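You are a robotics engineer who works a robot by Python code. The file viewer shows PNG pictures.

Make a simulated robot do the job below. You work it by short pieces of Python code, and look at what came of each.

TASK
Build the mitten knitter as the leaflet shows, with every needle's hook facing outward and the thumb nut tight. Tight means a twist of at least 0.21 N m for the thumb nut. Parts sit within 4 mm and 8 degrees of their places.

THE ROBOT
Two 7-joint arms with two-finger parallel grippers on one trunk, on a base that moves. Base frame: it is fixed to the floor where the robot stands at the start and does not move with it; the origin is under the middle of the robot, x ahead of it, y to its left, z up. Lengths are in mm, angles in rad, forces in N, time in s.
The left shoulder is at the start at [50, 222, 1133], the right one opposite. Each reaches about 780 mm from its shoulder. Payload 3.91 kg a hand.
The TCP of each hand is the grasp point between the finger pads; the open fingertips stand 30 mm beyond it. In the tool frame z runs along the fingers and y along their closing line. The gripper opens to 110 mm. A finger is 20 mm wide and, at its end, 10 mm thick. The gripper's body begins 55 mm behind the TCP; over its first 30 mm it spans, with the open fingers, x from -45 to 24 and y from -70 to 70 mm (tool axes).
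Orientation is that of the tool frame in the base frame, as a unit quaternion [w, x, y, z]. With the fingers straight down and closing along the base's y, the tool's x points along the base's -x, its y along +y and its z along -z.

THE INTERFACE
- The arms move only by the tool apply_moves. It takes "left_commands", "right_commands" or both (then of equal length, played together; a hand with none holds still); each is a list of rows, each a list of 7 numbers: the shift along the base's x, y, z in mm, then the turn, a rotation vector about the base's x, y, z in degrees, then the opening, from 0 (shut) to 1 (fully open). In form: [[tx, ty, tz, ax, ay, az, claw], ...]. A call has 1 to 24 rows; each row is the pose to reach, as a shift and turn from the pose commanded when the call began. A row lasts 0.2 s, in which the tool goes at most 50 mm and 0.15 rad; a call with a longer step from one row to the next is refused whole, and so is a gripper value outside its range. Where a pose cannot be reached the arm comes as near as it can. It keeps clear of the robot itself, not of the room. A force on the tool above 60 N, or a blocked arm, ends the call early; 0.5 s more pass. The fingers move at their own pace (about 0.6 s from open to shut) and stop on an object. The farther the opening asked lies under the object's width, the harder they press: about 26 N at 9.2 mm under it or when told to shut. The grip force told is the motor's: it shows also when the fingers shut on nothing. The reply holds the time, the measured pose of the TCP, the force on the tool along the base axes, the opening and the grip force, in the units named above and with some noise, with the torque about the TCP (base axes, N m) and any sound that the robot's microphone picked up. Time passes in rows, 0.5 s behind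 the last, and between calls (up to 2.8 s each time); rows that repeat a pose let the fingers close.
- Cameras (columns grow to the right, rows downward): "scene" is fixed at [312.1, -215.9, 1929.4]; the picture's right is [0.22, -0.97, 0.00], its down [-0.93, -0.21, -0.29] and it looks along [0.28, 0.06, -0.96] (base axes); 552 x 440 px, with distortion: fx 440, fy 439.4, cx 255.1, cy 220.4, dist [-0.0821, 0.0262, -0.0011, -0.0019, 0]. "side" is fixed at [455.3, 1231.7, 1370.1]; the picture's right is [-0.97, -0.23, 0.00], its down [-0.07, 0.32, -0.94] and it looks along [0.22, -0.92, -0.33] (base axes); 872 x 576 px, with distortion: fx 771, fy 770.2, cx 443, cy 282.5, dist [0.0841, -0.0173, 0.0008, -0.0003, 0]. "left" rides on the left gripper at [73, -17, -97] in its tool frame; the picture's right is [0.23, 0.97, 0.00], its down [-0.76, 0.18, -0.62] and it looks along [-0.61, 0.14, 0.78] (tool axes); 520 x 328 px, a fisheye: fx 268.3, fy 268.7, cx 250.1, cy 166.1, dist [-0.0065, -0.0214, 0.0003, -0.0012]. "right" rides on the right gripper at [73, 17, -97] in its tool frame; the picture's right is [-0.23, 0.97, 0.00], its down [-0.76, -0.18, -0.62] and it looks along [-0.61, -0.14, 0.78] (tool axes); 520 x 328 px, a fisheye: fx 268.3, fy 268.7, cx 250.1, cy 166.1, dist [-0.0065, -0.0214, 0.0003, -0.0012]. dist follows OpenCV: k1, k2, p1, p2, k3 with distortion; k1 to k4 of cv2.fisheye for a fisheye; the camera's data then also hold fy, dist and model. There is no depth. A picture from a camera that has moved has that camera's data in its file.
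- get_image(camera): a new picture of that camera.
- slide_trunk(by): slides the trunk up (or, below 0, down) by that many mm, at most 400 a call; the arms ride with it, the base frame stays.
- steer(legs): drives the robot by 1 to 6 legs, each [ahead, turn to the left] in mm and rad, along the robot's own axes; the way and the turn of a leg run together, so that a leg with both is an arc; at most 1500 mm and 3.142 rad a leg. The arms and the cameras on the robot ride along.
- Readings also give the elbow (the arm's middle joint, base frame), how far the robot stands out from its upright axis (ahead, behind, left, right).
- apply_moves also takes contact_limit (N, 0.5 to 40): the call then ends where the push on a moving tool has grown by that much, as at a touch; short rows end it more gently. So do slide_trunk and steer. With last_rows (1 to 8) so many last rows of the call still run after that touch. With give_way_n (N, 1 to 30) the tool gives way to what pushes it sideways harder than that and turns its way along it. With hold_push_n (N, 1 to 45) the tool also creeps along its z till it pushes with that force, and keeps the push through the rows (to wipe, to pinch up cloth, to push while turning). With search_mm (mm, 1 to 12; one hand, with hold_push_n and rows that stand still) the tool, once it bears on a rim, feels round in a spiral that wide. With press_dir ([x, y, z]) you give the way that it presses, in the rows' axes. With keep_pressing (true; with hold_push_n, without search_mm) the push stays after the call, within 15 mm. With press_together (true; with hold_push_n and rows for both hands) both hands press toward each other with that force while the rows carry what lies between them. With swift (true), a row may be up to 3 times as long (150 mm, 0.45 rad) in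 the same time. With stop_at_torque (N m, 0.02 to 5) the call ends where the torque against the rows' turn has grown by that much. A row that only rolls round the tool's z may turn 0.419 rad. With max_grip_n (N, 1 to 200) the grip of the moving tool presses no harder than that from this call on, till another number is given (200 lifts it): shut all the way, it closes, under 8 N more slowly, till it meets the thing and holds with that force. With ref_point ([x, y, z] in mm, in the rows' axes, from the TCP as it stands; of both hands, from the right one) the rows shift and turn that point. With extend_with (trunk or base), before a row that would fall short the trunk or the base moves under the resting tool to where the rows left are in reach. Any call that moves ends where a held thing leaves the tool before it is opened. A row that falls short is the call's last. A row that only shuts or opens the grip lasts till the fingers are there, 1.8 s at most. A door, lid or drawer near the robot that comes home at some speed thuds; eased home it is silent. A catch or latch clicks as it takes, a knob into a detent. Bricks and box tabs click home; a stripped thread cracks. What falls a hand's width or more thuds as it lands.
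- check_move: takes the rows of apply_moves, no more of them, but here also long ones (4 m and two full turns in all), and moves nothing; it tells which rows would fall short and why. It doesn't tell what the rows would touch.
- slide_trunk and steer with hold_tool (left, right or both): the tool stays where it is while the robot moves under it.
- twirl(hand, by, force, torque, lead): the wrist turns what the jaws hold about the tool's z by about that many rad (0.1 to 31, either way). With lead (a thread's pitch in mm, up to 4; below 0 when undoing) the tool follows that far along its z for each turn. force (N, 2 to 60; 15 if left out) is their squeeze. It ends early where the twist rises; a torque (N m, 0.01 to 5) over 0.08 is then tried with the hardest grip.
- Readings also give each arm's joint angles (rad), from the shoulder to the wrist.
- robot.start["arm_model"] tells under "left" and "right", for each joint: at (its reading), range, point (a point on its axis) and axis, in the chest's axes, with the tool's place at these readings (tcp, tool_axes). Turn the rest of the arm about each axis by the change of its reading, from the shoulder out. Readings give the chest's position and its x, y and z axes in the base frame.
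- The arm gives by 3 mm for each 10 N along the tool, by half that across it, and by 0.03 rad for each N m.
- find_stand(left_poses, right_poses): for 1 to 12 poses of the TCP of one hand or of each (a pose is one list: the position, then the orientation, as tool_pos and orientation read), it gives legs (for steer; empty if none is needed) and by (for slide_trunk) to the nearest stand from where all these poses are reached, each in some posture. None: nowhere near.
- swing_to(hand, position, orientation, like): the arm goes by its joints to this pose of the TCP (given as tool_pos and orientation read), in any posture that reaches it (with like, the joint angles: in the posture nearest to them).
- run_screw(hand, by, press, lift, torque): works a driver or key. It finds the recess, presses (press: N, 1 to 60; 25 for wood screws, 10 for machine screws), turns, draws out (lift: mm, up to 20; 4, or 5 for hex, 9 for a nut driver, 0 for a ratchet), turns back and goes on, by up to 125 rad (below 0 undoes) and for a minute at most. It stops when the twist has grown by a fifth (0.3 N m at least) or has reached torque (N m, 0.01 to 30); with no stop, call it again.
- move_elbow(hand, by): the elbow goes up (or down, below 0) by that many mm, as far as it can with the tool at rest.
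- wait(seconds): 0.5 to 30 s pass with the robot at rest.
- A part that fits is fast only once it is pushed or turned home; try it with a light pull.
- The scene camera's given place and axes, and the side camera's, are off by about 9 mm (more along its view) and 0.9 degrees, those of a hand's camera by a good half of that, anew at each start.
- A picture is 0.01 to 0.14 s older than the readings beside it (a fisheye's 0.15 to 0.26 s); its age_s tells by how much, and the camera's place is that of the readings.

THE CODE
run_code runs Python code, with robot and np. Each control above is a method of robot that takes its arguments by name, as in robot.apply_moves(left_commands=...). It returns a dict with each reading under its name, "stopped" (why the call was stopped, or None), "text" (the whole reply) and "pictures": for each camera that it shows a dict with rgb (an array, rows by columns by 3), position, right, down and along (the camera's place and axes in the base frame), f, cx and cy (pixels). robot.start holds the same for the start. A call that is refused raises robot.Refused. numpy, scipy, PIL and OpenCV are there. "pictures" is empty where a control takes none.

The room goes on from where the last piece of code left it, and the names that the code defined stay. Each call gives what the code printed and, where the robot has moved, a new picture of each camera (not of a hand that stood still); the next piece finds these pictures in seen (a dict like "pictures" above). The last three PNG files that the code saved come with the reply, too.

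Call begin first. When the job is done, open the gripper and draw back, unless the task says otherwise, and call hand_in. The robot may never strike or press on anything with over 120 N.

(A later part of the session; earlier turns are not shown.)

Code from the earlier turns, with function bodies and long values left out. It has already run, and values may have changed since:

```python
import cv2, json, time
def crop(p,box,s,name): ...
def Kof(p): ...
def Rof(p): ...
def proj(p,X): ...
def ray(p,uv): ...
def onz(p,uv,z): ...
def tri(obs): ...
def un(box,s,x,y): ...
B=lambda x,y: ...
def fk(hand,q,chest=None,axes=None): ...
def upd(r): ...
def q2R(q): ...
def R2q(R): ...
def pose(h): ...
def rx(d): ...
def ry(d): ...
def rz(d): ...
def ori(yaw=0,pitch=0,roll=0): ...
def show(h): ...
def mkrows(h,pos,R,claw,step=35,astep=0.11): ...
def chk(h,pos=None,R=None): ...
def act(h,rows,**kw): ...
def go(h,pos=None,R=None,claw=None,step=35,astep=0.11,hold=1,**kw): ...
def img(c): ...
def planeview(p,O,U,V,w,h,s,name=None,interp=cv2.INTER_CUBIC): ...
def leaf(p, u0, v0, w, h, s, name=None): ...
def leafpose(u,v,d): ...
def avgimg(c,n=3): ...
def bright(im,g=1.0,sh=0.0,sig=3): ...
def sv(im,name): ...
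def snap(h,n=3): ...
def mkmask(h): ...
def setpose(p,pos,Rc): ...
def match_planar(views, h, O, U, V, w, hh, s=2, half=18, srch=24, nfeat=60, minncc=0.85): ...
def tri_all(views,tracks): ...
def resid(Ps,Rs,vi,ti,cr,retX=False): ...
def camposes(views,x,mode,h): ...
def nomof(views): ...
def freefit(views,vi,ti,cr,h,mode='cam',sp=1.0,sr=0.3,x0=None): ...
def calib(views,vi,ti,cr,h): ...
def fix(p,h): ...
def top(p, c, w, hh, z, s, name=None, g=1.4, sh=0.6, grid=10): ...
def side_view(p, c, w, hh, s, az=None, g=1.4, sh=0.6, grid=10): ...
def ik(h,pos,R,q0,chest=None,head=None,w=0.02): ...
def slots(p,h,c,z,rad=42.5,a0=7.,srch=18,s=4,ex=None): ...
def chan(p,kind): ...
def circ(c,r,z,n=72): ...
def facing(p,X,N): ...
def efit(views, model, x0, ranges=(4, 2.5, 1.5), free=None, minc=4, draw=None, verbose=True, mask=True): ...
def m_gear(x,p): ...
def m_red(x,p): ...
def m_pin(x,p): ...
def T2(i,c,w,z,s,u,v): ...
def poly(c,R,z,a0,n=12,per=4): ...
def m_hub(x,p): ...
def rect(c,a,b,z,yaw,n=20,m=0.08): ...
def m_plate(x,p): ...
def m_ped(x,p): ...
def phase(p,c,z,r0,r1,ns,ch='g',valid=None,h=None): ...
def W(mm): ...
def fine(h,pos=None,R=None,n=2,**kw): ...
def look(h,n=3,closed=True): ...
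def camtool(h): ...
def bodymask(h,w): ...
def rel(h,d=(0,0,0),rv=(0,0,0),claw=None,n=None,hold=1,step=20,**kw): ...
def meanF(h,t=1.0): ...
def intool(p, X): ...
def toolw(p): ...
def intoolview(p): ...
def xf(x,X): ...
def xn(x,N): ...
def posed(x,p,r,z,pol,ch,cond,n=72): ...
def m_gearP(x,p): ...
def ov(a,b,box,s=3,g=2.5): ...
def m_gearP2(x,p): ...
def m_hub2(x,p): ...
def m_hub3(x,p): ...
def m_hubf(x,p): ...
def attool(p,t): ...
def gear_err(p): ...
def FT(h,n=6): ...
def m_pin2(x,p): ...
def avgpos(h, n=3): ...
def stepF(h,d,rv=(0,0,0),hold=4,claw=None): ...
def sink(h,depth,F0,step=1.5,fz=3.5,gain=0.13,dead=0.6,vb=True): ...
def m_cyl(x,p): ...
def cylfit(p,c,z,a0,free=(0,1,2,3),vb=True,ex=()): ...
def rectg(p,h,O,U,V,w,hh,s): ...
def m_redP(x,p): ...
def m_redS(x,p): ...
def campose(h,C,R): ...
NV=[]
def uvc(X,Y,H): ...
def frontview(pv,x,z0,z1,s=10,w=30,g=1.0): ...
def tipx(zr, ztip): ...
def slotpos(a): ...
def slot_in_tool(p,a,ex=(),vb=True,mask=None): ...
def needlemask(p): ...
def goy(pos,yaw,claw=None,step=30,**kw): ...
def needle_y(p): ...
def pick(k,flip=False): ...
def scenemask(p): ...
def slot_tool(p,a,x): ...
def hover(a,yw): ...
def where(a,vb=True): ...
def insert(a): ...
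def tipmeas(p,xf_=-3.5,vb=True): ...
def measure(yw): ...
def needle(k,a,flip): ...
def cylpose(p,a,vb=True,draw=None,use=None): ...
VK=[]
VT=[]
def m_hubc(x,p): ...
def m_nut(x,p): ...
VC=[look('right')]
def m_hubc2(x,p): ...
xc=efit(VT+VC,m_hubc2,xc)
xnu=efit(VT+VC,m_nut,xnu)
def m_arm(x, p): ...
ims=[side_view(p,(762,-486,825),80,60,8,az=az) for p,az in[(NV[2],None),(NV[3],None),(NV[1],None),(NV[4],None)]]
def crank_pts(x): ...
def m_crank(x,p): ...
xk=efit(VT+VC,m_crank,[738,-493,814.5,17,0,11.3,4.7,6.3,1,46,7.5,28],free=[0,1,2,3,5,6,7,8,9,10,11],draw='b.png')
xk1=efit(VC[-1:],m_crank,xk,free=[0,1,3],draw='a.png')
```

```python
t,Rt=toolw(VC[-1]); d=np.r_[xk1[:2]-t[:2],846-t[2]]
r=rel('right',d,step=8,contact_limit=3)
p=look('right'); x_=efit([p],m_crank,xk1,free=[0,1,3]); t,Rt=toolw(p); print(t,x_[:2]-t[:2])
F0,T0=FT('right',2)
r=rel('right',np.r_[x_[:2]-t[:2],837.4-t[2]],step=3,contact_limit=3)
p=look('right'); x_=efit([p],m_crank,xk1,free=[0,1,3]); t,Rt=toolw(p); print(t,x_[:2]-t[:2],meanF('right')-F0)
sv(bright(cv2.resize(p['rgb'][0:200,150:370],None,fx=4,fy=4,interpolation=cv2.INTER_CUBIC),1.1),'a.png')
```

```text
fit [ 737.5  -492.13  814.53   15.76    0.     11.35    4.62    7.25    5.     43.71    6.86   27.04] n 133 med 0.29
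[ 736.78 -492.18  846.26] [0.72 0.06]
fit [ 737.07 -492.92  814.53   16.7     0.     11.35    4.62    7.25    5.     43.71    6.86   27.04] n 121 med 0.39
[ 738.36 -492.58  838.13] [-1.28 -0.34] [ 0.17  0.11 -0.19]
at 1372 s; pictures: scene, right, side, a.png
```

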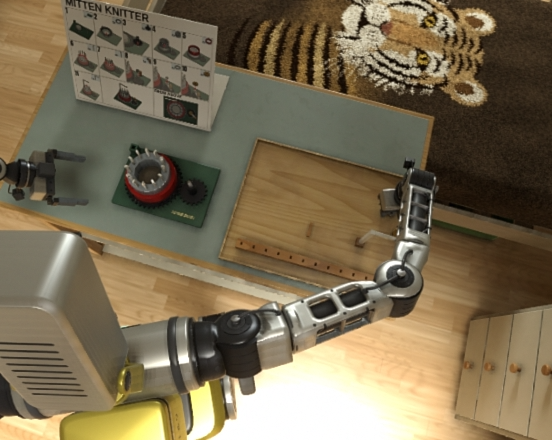

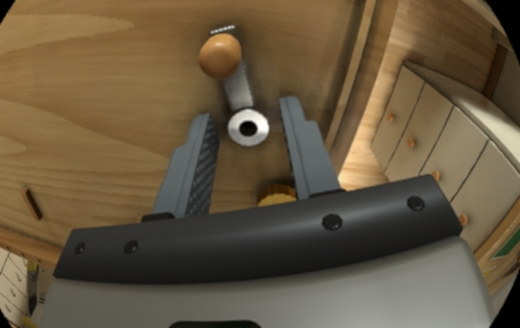

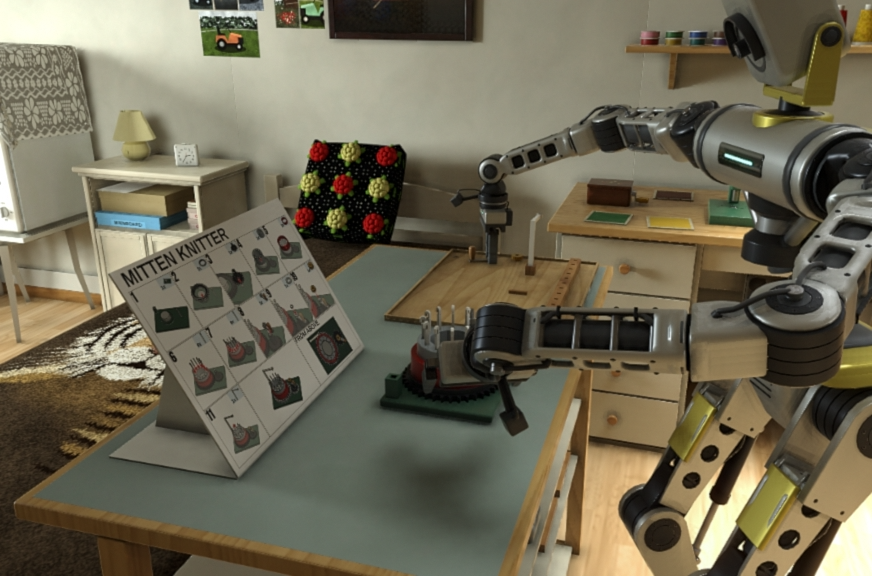

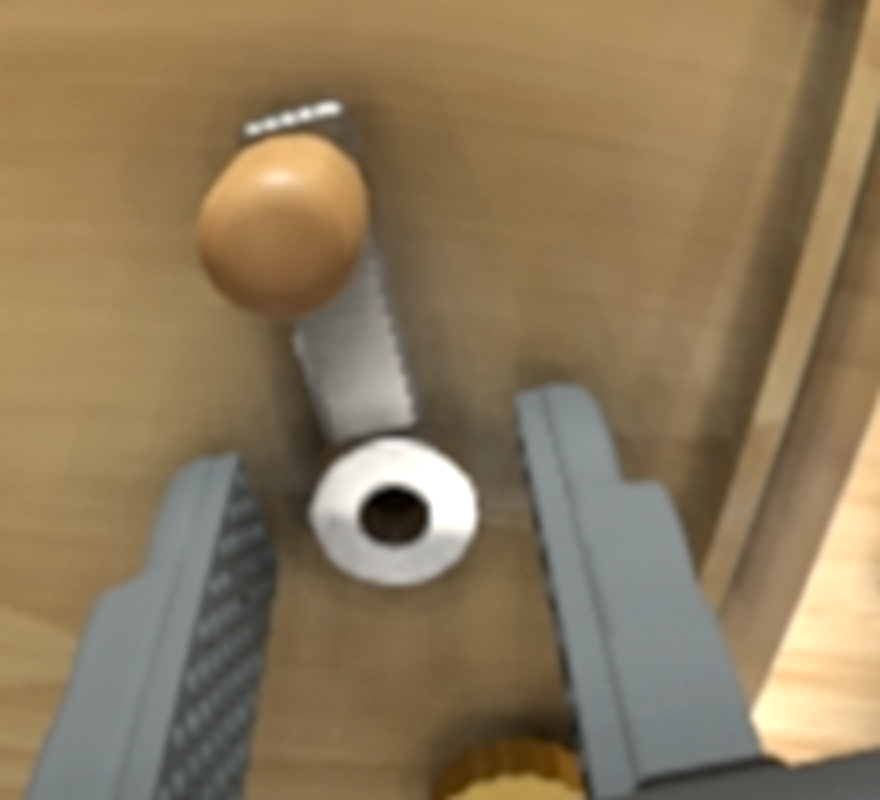

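```python
rel('right',(-0.7,-0.2,0),n=1)
ok,done,dF,tot=sink('right',3.6,F0,step=0.6,fz=1.5); print(ok,done,dF,pose('right')[0])
rel('right',(0,0,0.6+dF[2]*0.3),n=1)
PG=look('right'); print(toolw(PG)[0])
rel('right',claw=W(24),n=1,hold=1); rel('right',claw=0,n=1,hold=3); print(meanF('right')-F0); show('right')
PG1=look('right')
r=rel('right',(0,0,12),step=3); PG2=look('right'); print(FT('right',3)[0]-F0); show('right')
sv(np.hstack([bright(cv2.resize(p['rgb'][0:180,180:320],None,fx=4,fy=4,interpolation=cv2.INTER_CUBIC),1.1) for p in (PG,PG1,PG2)]),'a.png')
```

```text
2.4 [ 738.1 -492.3  837.4] [ 0.27 -0.3   2.03] [ 0.06  0.   -0.01]
False 2.4 [ 0.27 -0.3   2.03] [ 738.1 -492.3  837.4]
[ 738.07 -492.68  836.64]
[-0.1   0.2  -0.24]
right t 1381.4 p [ 737.9 -492.2  837.8] ypr [-163.2    -0.1     0.13] F [-0.6, 0.0, 0.6] T [0.04, 0.01, 0.02] w 21.1 g 26.0 stop None
   q [0.817, 1.464, -1.243, 0.995, 1.745, -1.173, 2.73] elb [471.8, -440.9, 1131.2] base [188.4, -4.0, 0.396] chest [189.7, 0.9, 1163.2]
[ 0.17  0.26 -0.65]
right t 1385.0 p [ 737.6 -492.7  847.1] ypr [-163.2    -0.1     0.13] F [-0.1, 0.0, -1.2] T [0.0, 0.03, -0.02] w 21.1 g 25.6 stop None
   q [0.831, 1.484, -1.229, 1.016, 1.733, -1.201, 2.738] elb [469.5, -443.4, 1138.6] base [188.4, -4.0, 0.396] chest [189.7, 0.9, 1163.2]
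at 1385 s; pictures: scene, right, side, a.png
```

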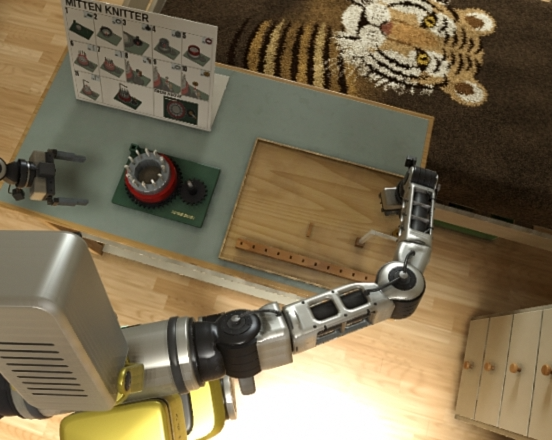

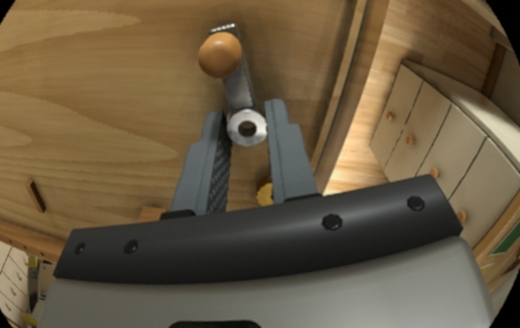

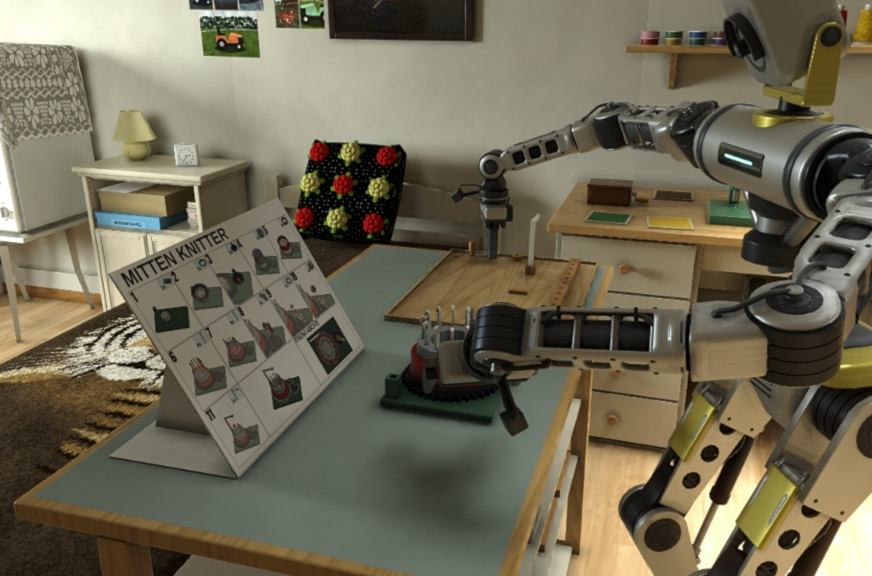

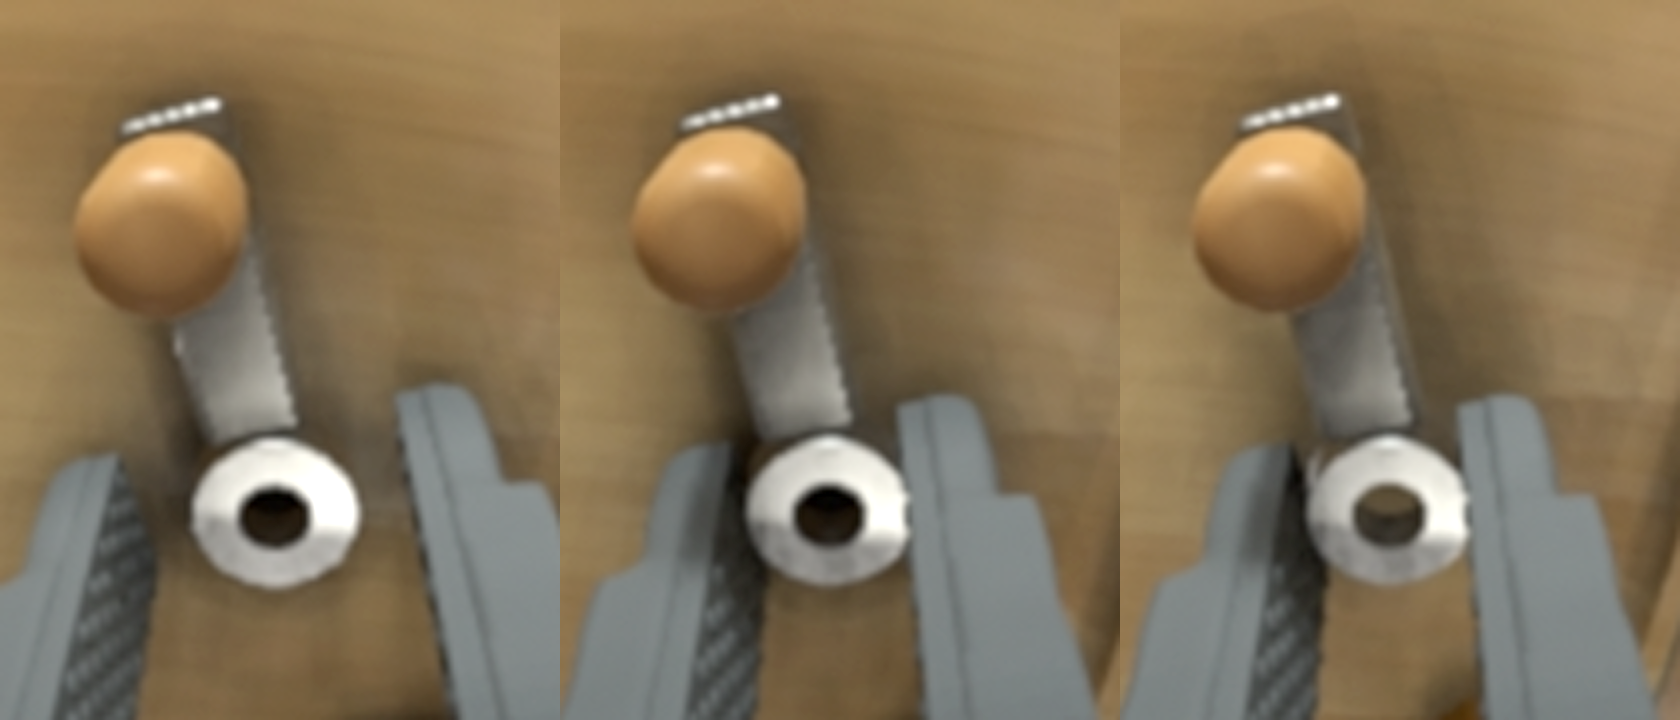

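```python
def m_hole(x,p):
    X2,N2=circ(x[:2],x[3],x[2]); return [(X2,N2,1,'g',np.ones(len(X2),bool))]
zh=814.5-toolw(PG)[0][2]; print(zh)
for p in (PG1,PG2):
    pv=intoolview(p); hk=efit([pv],m_hole,[0,0,zh,4.8],free=[0,1,3],mask=False)
    ka=efit([pv],m_crank,[hk[0],hk[1],zh,180,0,11.3,4.7,6.5,3,46,7.5,28],free=[3],mask=False)
def vline(c,r,z0,z1,p,n=10):
    d=np.r_[c[:2],0]-np.r_[p['position'][:2],0]; d/=np.linalg.norm(d); s=np.array([-d[1],d[0],0]); out=[]
    for sg in(1,-1):
        X=np.r_[c[:2],0]+sg*r*s+np.linspace(z0,z1,n)[:,None]*[0,0,1.]; out.append((X,(np.tile(sg*s,(n,1)),np.tile([0,0,1.],(n,1)))))
    return out
def m_post(x,p):
    # x: cx,cy,ztop,bias
    b=x[3]; out=[]
    X,N=circ(x[:2],3.8+b,x[2]-0.5,36); out.append((X,N,1,'r',facing(p,X,N)<-0.02))
    X,N=circ(x[:2],5+b,x[2]-26.5,36); out.append((X,N,1,'r',facing(p,X,N)>0.02))
    for X,N in vline(x,4+b,x[2]-9,x[2]-2,p,6)+vline(x,5+b,x[2]-25,x[2]-19,p,6): out.append((X,N,1,'r',np.ones(len(X),bool)))
    return out
xp=efit(VK[2:],m_post,[681.9,40.5,894.5,0.3],draw='b.png')
goy((738,-480,1000),-163,step=20)
goy((720,-330,1000),-90,step=25)
goy((685,-20,985),45.6,step=25)
YC=45.6
goy(np.r_[xp[:2]+(rz(YC)@[-25,0,0])[:2],945],YC,step=15)
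p=look('right'); VP=[p]
xp1=efit([p],m_post,xp,free=[0,1],draw='a.png'); show('right')
```

```text
-22.142863323038227
fit [  0.45  -0.54 -22.14   4.89] n 72 med 0.13
fit [  0.45  -0.54 -22.14 180.22   0.    11.3    4.7    6.5    3.    46.     7.5   28.  ] n 95 med 0.31
fit [  0.4   -0.55 -22.14   4.97] n 72 med 0.12
fit [  0.4   -0.55 -22.14 178.64   0.    11.3    4.7    6.5    3.    46.     7.5   28.  ] n 121 med 0.48
fit [679.23  43.71 904.03  -1.13] n 23 med 0.15
numpy/_core/fromnumeric.py:3860: RuntimeWarning: Mean of empty slice.
  return _methods._mean(a, axis=axis, dtype=dtype,
numpy/_core/_methods.py:144: RuntimeWarning: invalid value encountered in scalar divide
  ret = ret.dtype.type(ret / rcount)
fit [679.23  43.71 904.03  -1.13] n 0 med nan
right t 1397.2 p [662.9  26.7 945.6] ypr [45.43 -0.68  0.16] F [0.1, 0.2, -0.8] T [0.01, 0.0, 0.06] w 21.1 g 26.3 stop None
   q [1.225, 0.661, -1.203, 1.756, 1.335, -1.77, 0.627] elb [605.1, -247.0, 1087.2] base [188.4, -4.0, 0.396] chest [188.6, 0.5, 1161.3]
at 1397 s; pictures: scene, right, side, b.png, a.png
```

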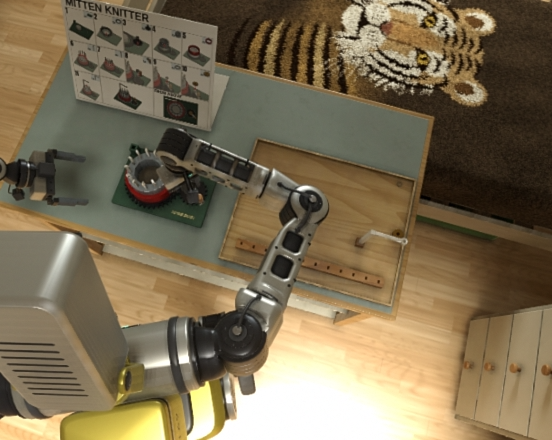

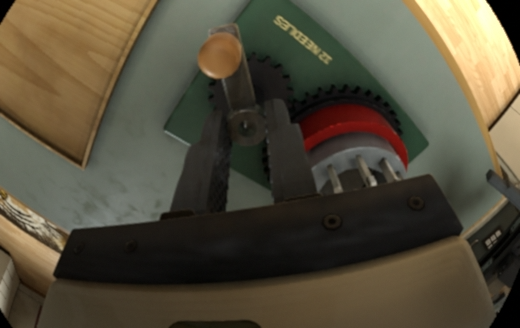

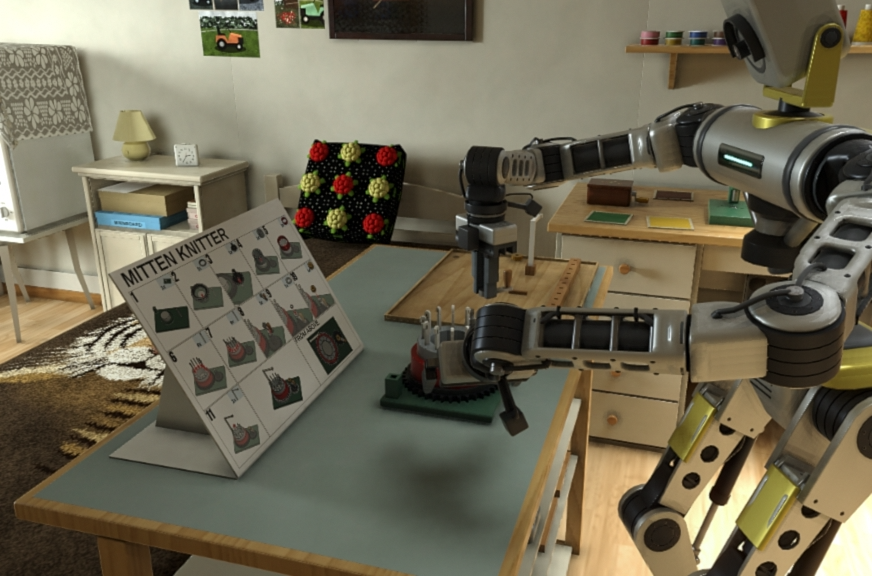

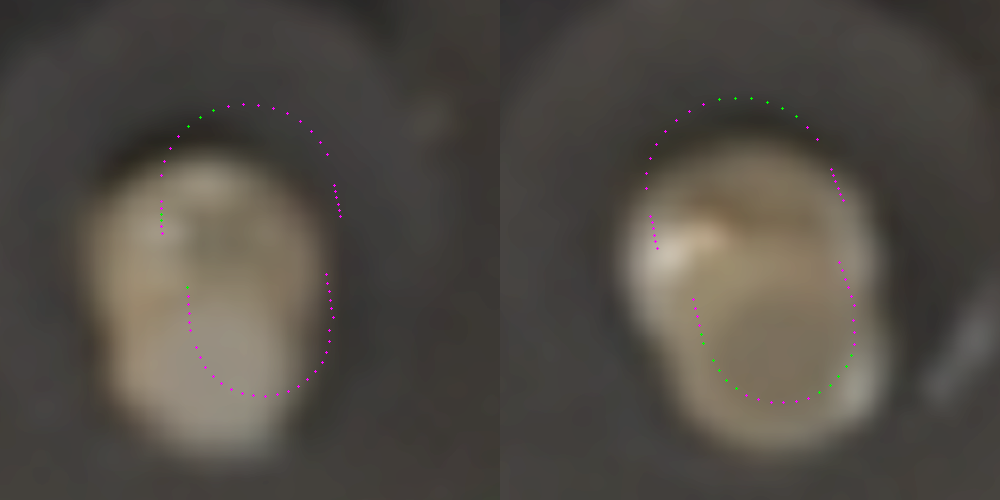

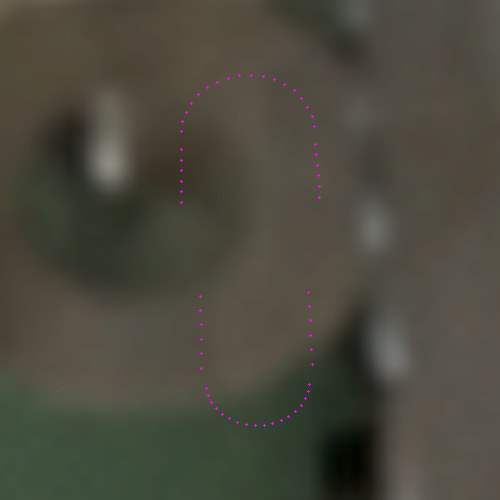

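```python
def m_post(x,p):
    b=x[3]; out=[]
    X,N=circ(x[:2],3.8+b,x[2]-0.5,36); out.append((X,N,-1,'r',facing(p,X,N)<-0.02))
    X,N=circ(x[:2],5+b,x[2]-26.5,36); out.append((X,N,-1,'r',facing(p,X,N)>0.02))
    for X,N in vline(x,4+b,x[2]-9,x[2]-2,p,6)+vline(x,5+b,x[2]-25,x[2]-19,p,6): out.append((X,N,-1,'r',np.ones(len(X),bool)))
    return out
xp=efit(VK[2:],m_post,[681.9,40.5,894.5,0.3],free=[0,1,3],draw='b.png')
goy(np.r_[xp[:2]+(rz(YC)@[-45,0,0])[:2],945],YC,step=15)
def gol(pos,R,claw=None,step=25):
    c=chk('left',pos,R)
    if 'every' not in c: raise RuntimeError(c)
    return go('left',pos,R,claw=claw,step=step)
gol((560,300,935),ori(-60,58),claw=0)
gol((540,150,930),ori(-50,62))
gol((560,30,915),ori(-45,62))
pl=look('left'); p=look('right')
sv(np.hstack([side_view(pl,(670,30,900),130,130,5,g=1.5),bright(cv2.resize(p['rgb'][10:227,150:370],None,fx=3,fy=3,interpolation=cv2.INTER_CUBIC),1.8)[:650]]),'a.png'); show('left')
```

```text
fit [682.18  41.08 894.5    0.07] n 94 med 0.26
left t 1403.7 p [559.6  30.1 914.7] ypr [-45.1   62.05   0.38] F [-0.4, 0.2, -0.8] T [0.01, 0.02, 0.01] w 0.0 g 18.1 stop None
   q [0.731, 0.398, -1.319, 2.035, 0.464, -0.744, 0.4] elb [288.9, 389.5, 956.8] base [188.4, -4.0, 0.396] chest [189.7, -0.9, 1163.4]
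at 1404 s; pictures: scene, right, left, side, b.png, a.png
```

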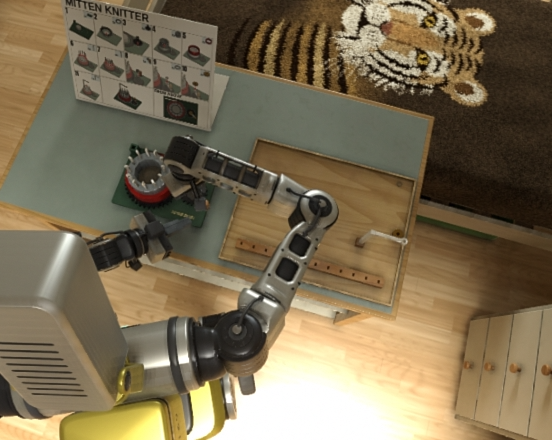

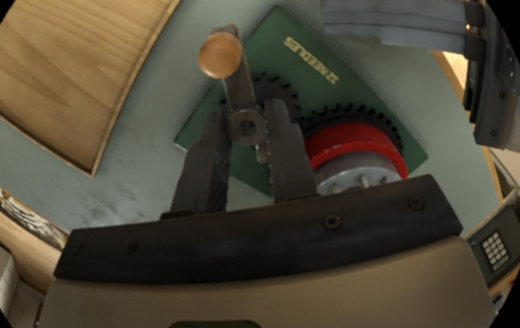

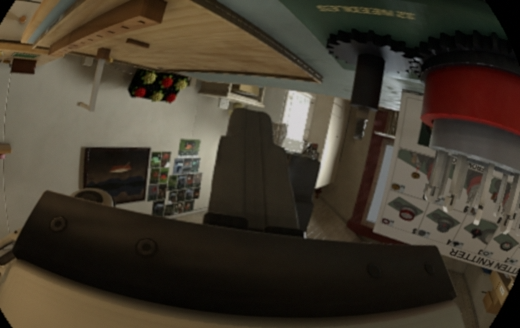

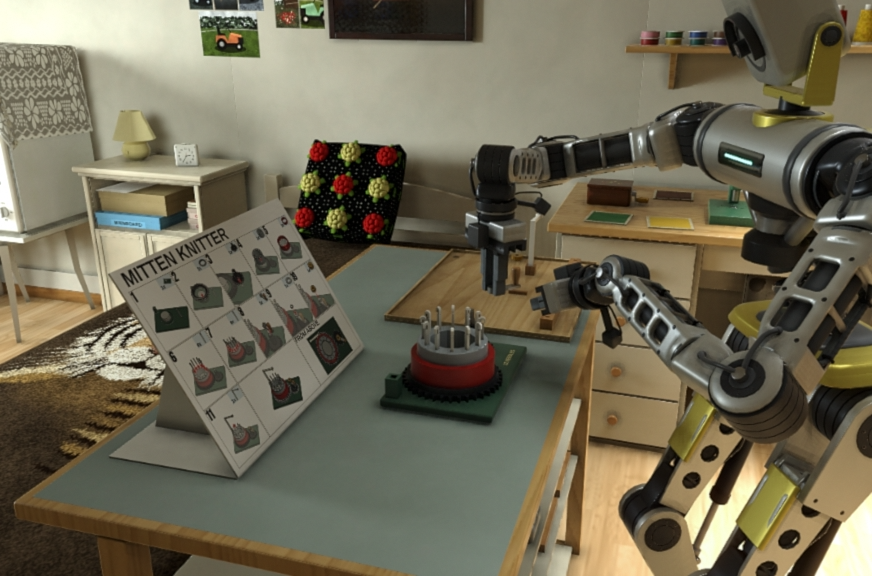

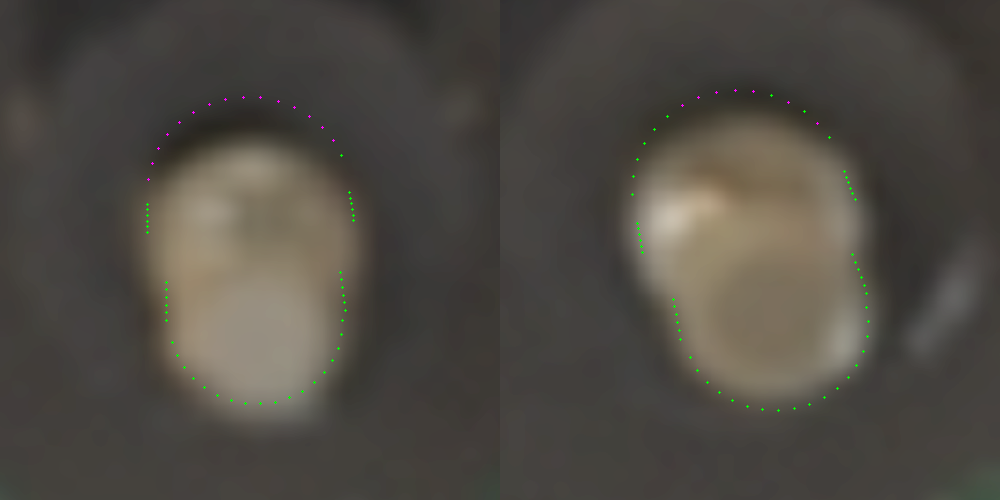

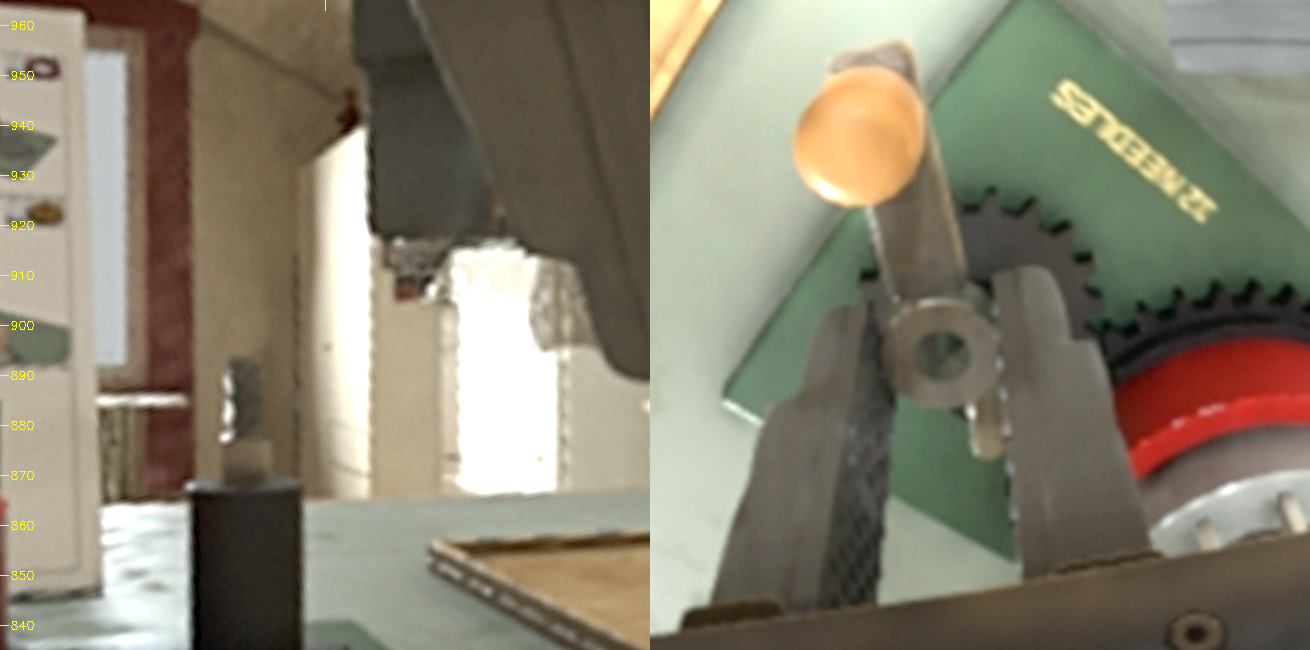

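```python
def m_post2(x,p):
    b=x[3]; out=[]
    X,N=circ(x[:2],3.8+b,x[2]-0.5,36); out.append((X,N,-1,'rb',facing(p,X,N)<-0.02))
    for X,N in vline(x,4+b,x[2]-12,x[2]-2,p,8): out.append((X,N,-1,'r',np.ones(len(X),bool)))
    return out
p.pop('mask',None)
xp1=efit([p],m_post2,xp,free=[0,1],draw='b.png',mask=False,ranges=(2.5,1.5,1.5)); t,Rt=toolw(p); print(t)
HK=np.array([0.42,-0.55,-22.14])
tgt=xp[:2]*0.5+xp1[:2]*0.5-(rz(YC)@HK)[:2]
rel('right',np.r_[tgt-t[:2],0],step=12); rel('right',(0,0,894.5+3+30.2-t[2]),step=5,contact_limit=3)
pl=look('left'); p=look('right'); t,Rt=toolw(p); print(t,t[:2]-tgt)
sv(np.hstack([side_view(pl,(675,30,900),90,80,8,g=1.8),bright(cv2.resize(p['rgb'][10:227,150:370],None,fx=3,fy=3,interpolation=cv2.INTER_CUBIC),1.8)[:640]]),'a.png')
```

```text
fit [681.73  40.19 894.5    0.07] n 25 med 0.19
[650.85   8.99 945.73]
[680.92  40.18 926.92] [-0.35 -0.54]
at 1407 s; pictures: scene, right, side, b.png, a.png
```

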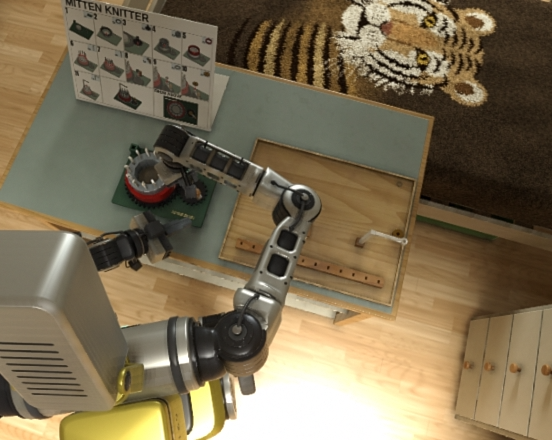

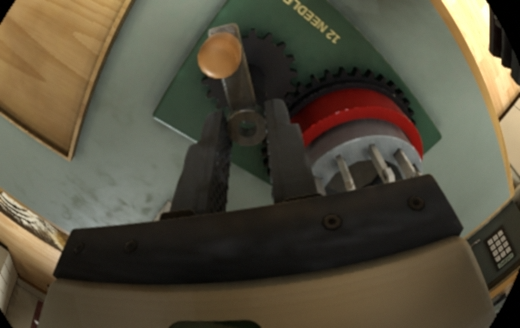

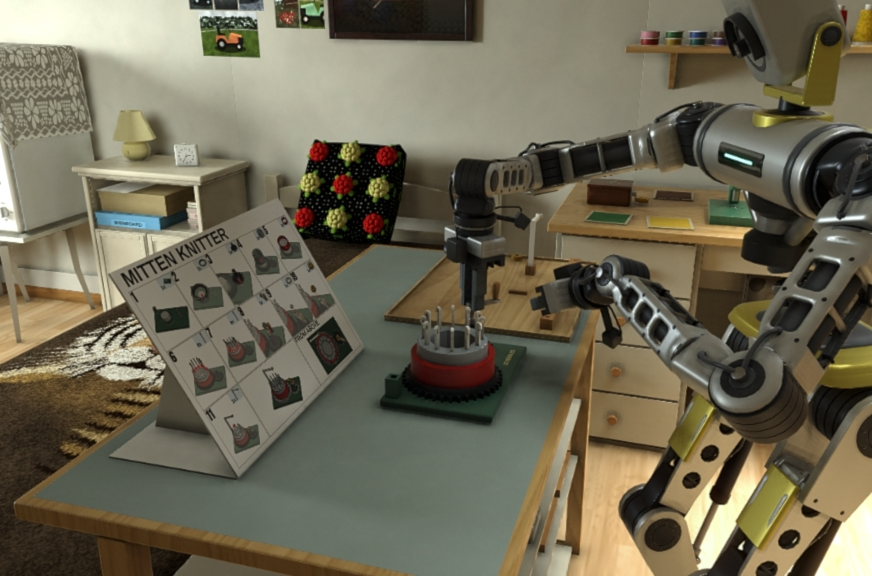

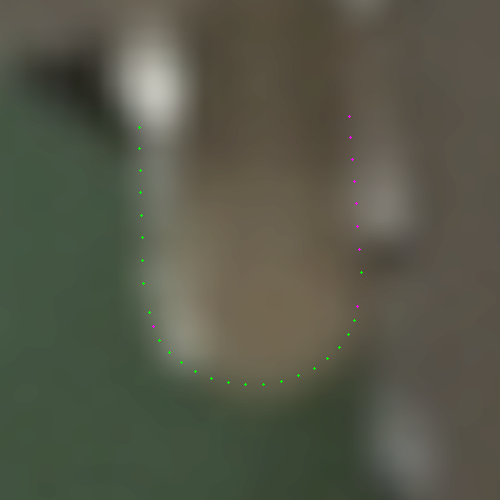

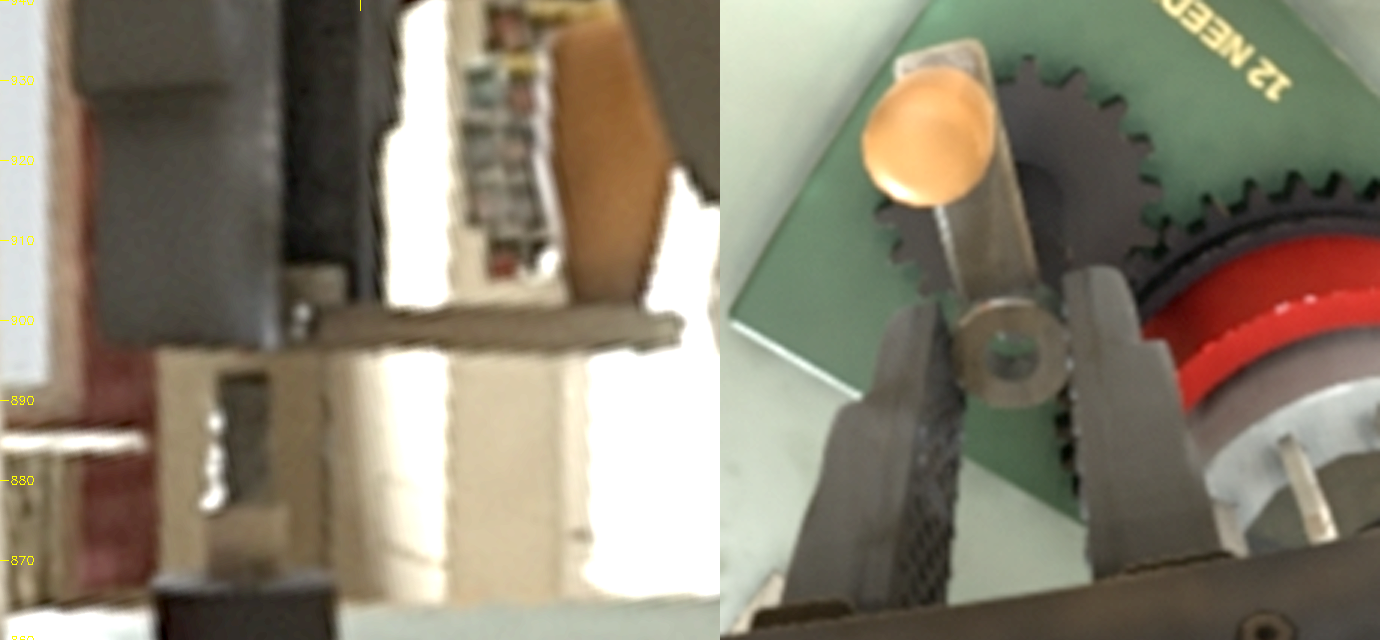

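```python
hk=efit([intoolview(PG2)],m_hole,[-0.8,-0.3,-20.2,4.8],free=[0,1,3],mask=False); HK=hk[:3]
tgt=xp[:2]*0.5+xp1[:2]*0.5-(rz(YC)@HK)[:2]; print(tgt-t[:2])
rel('right',np.r_[(tgt-t[:2])*0.9,-0.5],n=2)
pl=look('left',4); p=look('right'); t,Rt=toolw(p); print(t,t[:2]-tgt)
im=side_view(pl,(682,40.6,888),50,50,16,g=1.8)
sv(im,'a.png')
```

```text
fit [ -0.74  -0.24 -20.2    4.89] n 72 med 0.13
[1.38 1.16]
[681.02  40.52 927.34] [-1.28 -0.82]
at 1409 s; pictures: scene, side, a.png
```

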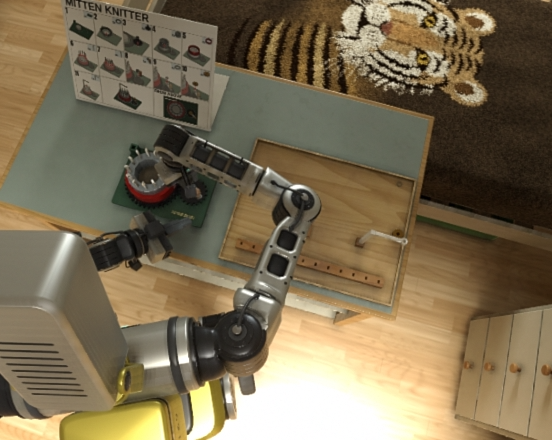

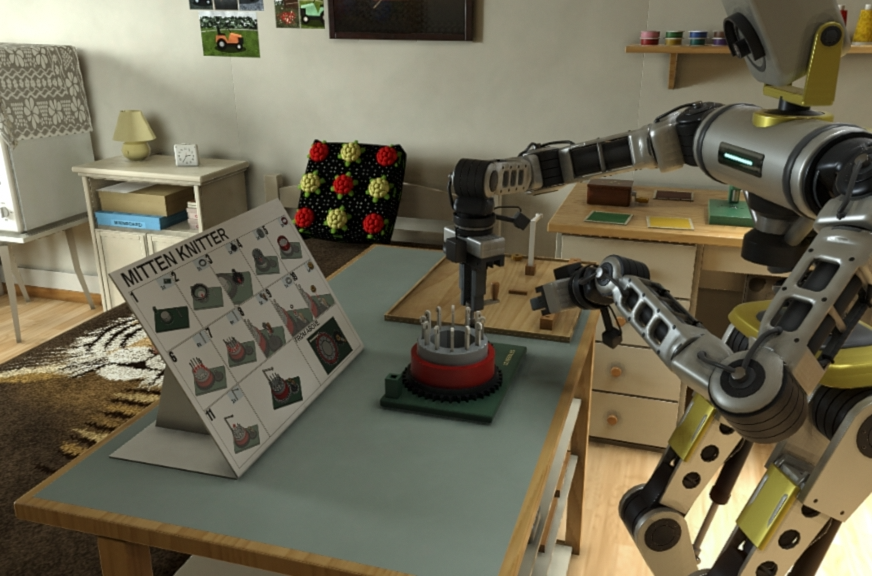

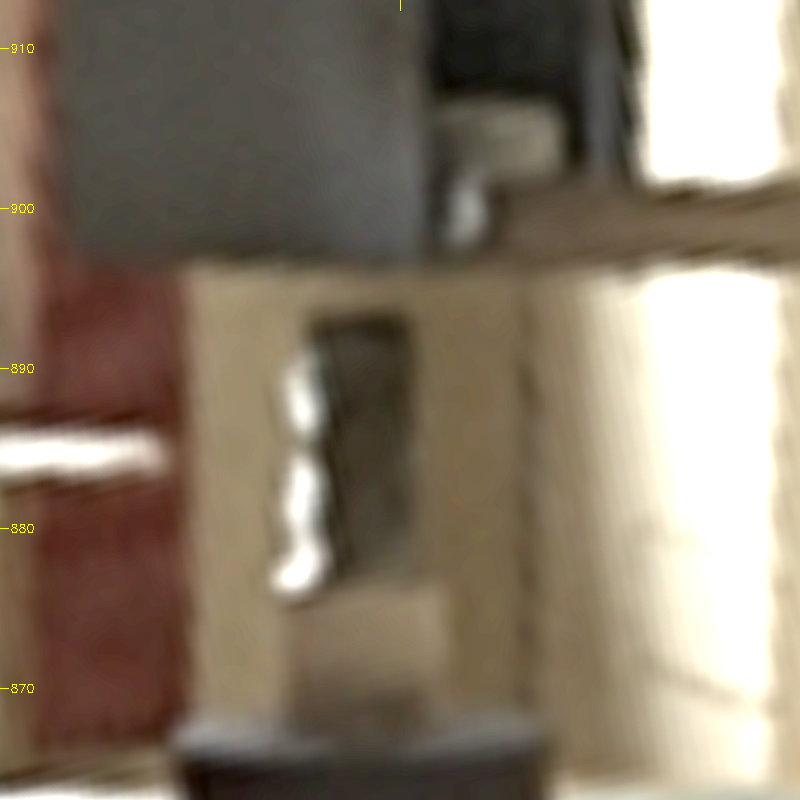

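```python
for i in range(3):
    e=tgt-t[:2]
    if np.linalg.norm(e)<0.45: break
    rel('right',np.r_[e*0.8,0],n=1,hold=2)
    p=look('right'); t,Rt=toolw(p); print(t,t[:2]-tgt,pose('right')[0])
pl=look('left',4)
sv(side_view(pl,(682,40.6,888),50,50,16,g=1.8),'a.png')
```

```text
[682.48  41.37 926.  ] [0.18 0.03] [682.7  42.6 925.9]
at 1410 s; pictures: scene, side, a.png
```

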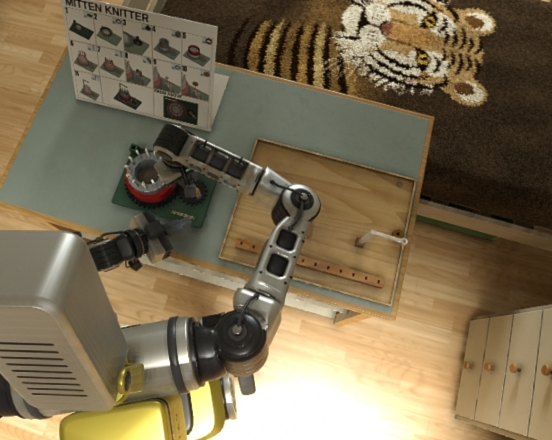

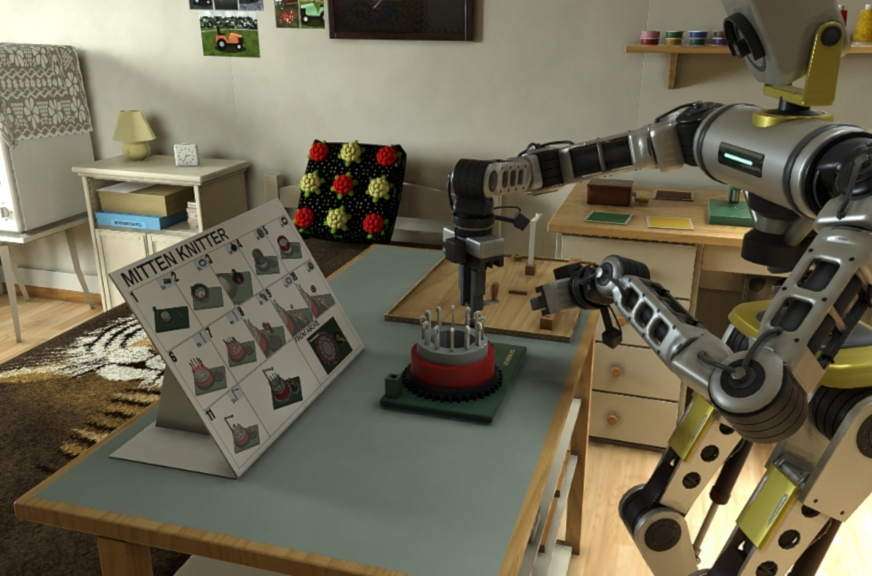

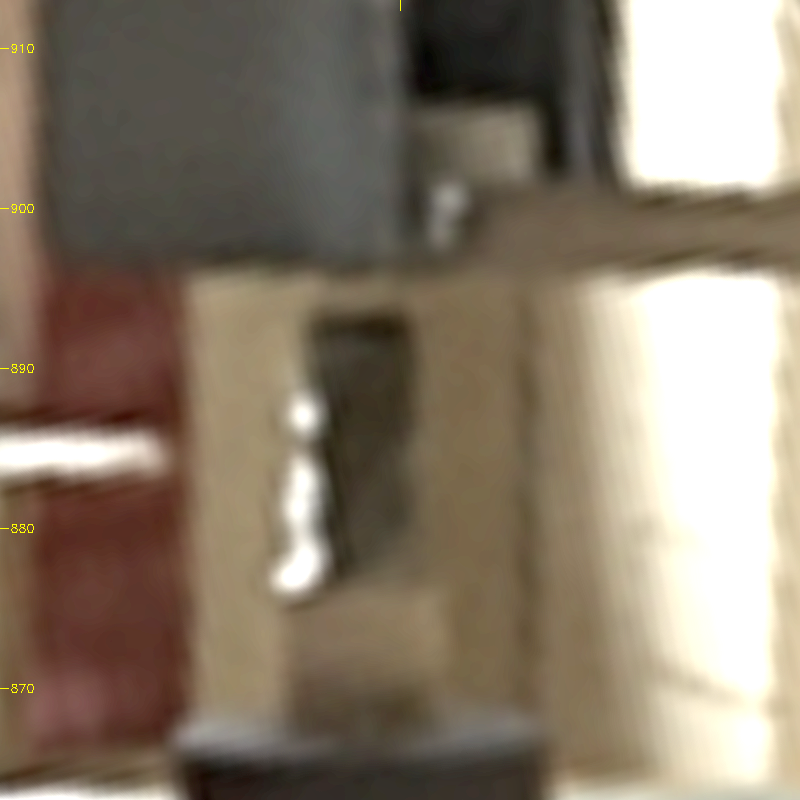

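```python
F0,T0=FT('right',3)
ok,done,dF,tot=sink('right',8,F0,step=1,fz=2); print(ok,done,dF,tot)
if ok:
    ok,done,dF,tot=sink('right',9,F0,step=3,fz=2); print(ok,done,dF,tot)
if ok:
    ok,done,dF,tot=sink('right',16,F0,step=1,fz=2.5); print(ok,done,dF,tot)
pl=look('left',3); p=look('right'); t,Rt=toolw(p); print(t)
sv(np.hstack([side_view(pl,(675,30,885),90,80,8,g=1.8),bright(cv2.resize(p['rgb'][10:227,150:370],None,fx=3,fy=3,interpolation=cv2.INTER_CUBIC),1.8)[:640]]),'a.png')
```

```text
4 [684.   41.2 923.4] [-0.41 -0.06  1.2 ] [ 0.01 -0.02 -0.02]
  8 [682.   41.7 918.8] [ 0.04  0.17 -0.1 ] [0.02 0.04 0.01]
True 8 [ 0.04  0.17 -0.1 ] [0.02 0.08]
  9 [683.1  42.  909.5] [-0.19  0.21  0.12] [ 0.01  0.01 -0.01]
True 9 [-0.19  0.21  0.12] [0. 0.]
  2 [683.   42.4 907.2] [-0.02  0.21  1.27] [ 0.    0.02 -0.03]
  3 [682.6  42.4 906.8] [-0.78 -0.04  2.29] [-0.02  0.03  0.01]
  4 [682.6  42.4 906.7] [-2.38 -0.76  4.91] [-0.07  0.06  0.02]
   relieved [682.5  41.8 907.2] [-0.95 -0.18  2.54]
False 4 [-0.95 -0.18  2.54] [-0.41 -0.1 ]
[682.62  41.72 907.22]
at 1431 s; pictures: scene, right, side, a.png
```

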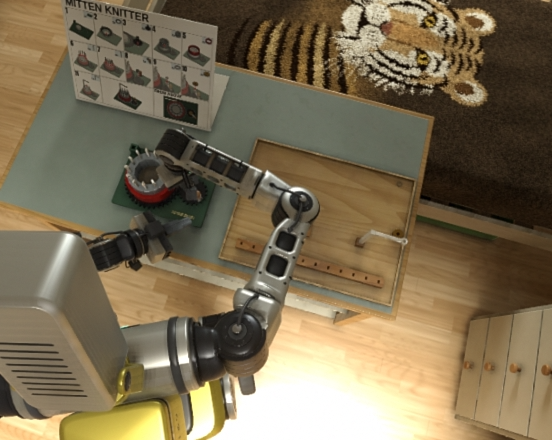

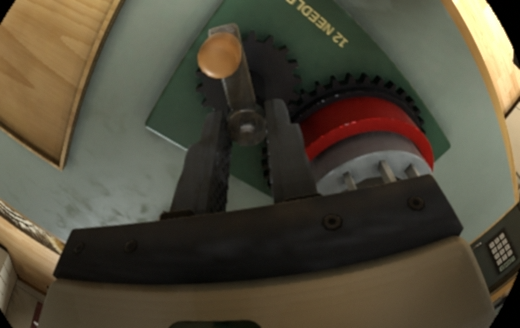

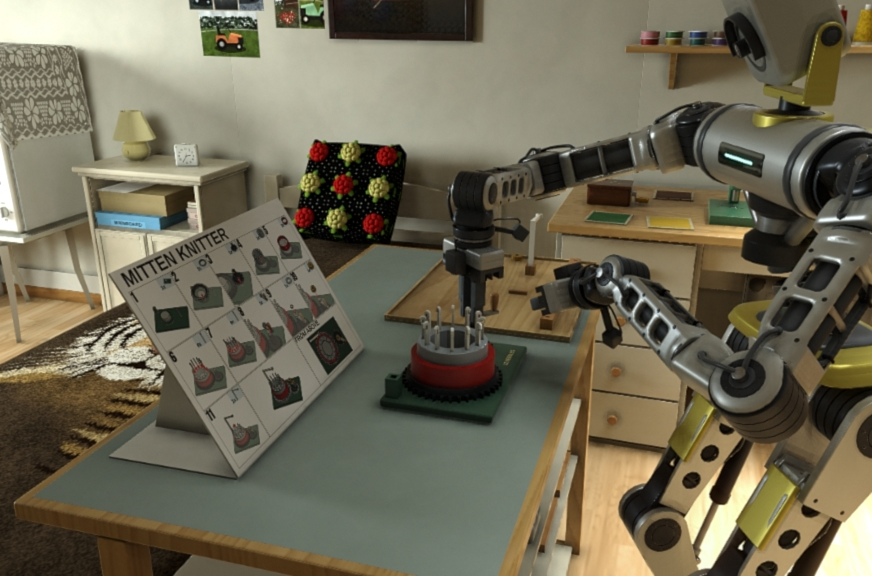

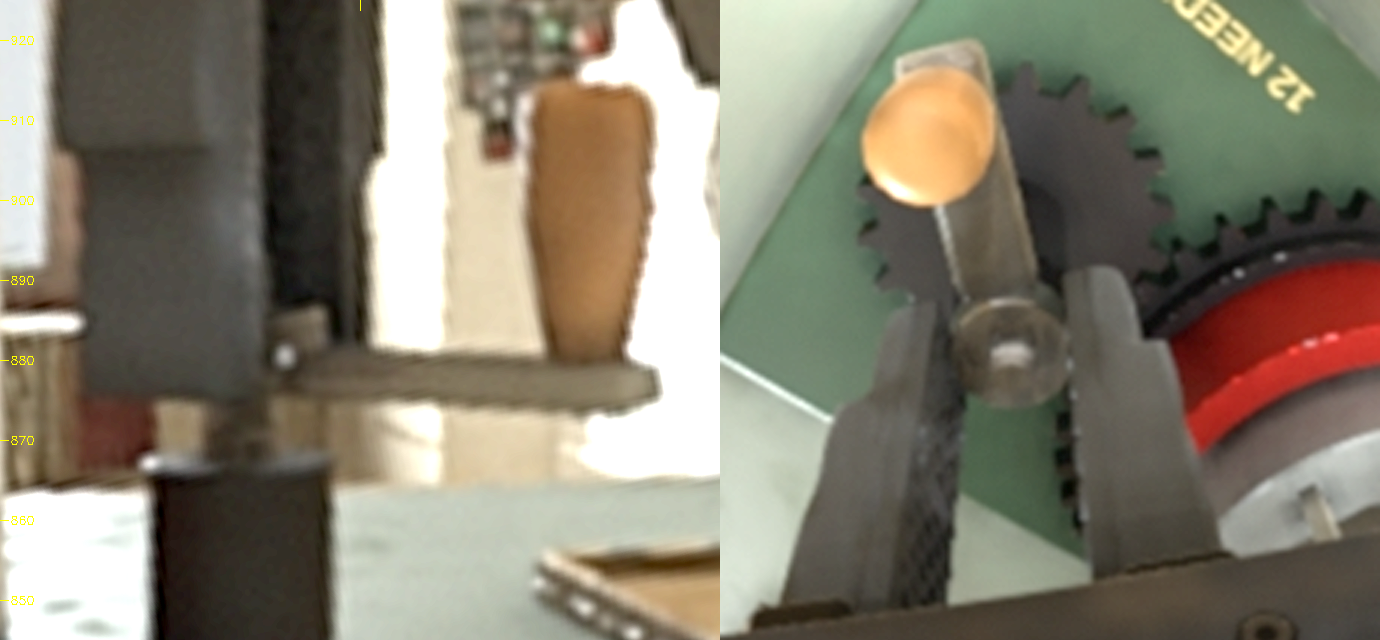

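```python
F,T=stepF('right',(-0.4,-0.1,0)); print(F-F0,pose('right')[0])
for i in range(4):
    ok,done,dF,tot=sink('right',12,F0,step=0.8,fz=3.5,dead=0.4); print(ok,done,dF,tot)
    if ok or pose('right')[0][2]<900 or np.linalg.norm(dF[:2])<0.5: break
pl=look('left',3); p=look('right'); t,Rt=toolw(p); print(t)
sv(np.hstack([side_view(pl,(675,30,885),90,80,8,g=1.8),bright(cv2.resize(p['rgb'][10:227,150:370],None,fx=3,fy=3,interpolation=cv2.INTER_CUBIC),1.8)[:640]]),'a.png')
```

```text
[-0.71 -0.28  0.18] [681.5  41.8 904.7]
  8.0 [682.   41.6 897.8] [0.14 0.46 1.23] [-0.02  0.02  0.01]
  8.8 [682.   41.6 897.8] [ 0.67 -0.11  2.8 ] [-0.01  0.02 -0.01]
  9.6 [682.   41.8 897.7] [-1.73 -2.67  5.46] [-0.07  0.08  0.03]
   relieved [681.9  41.7 897.7] [-0.23 -0.45  4.89]
False 9.6 [-0.23 -0.45  4.89] [-0.2  -0.09]
[682.29  41.56 898.77]
at 1447 s; pictures: scene, right, side, a.png
```

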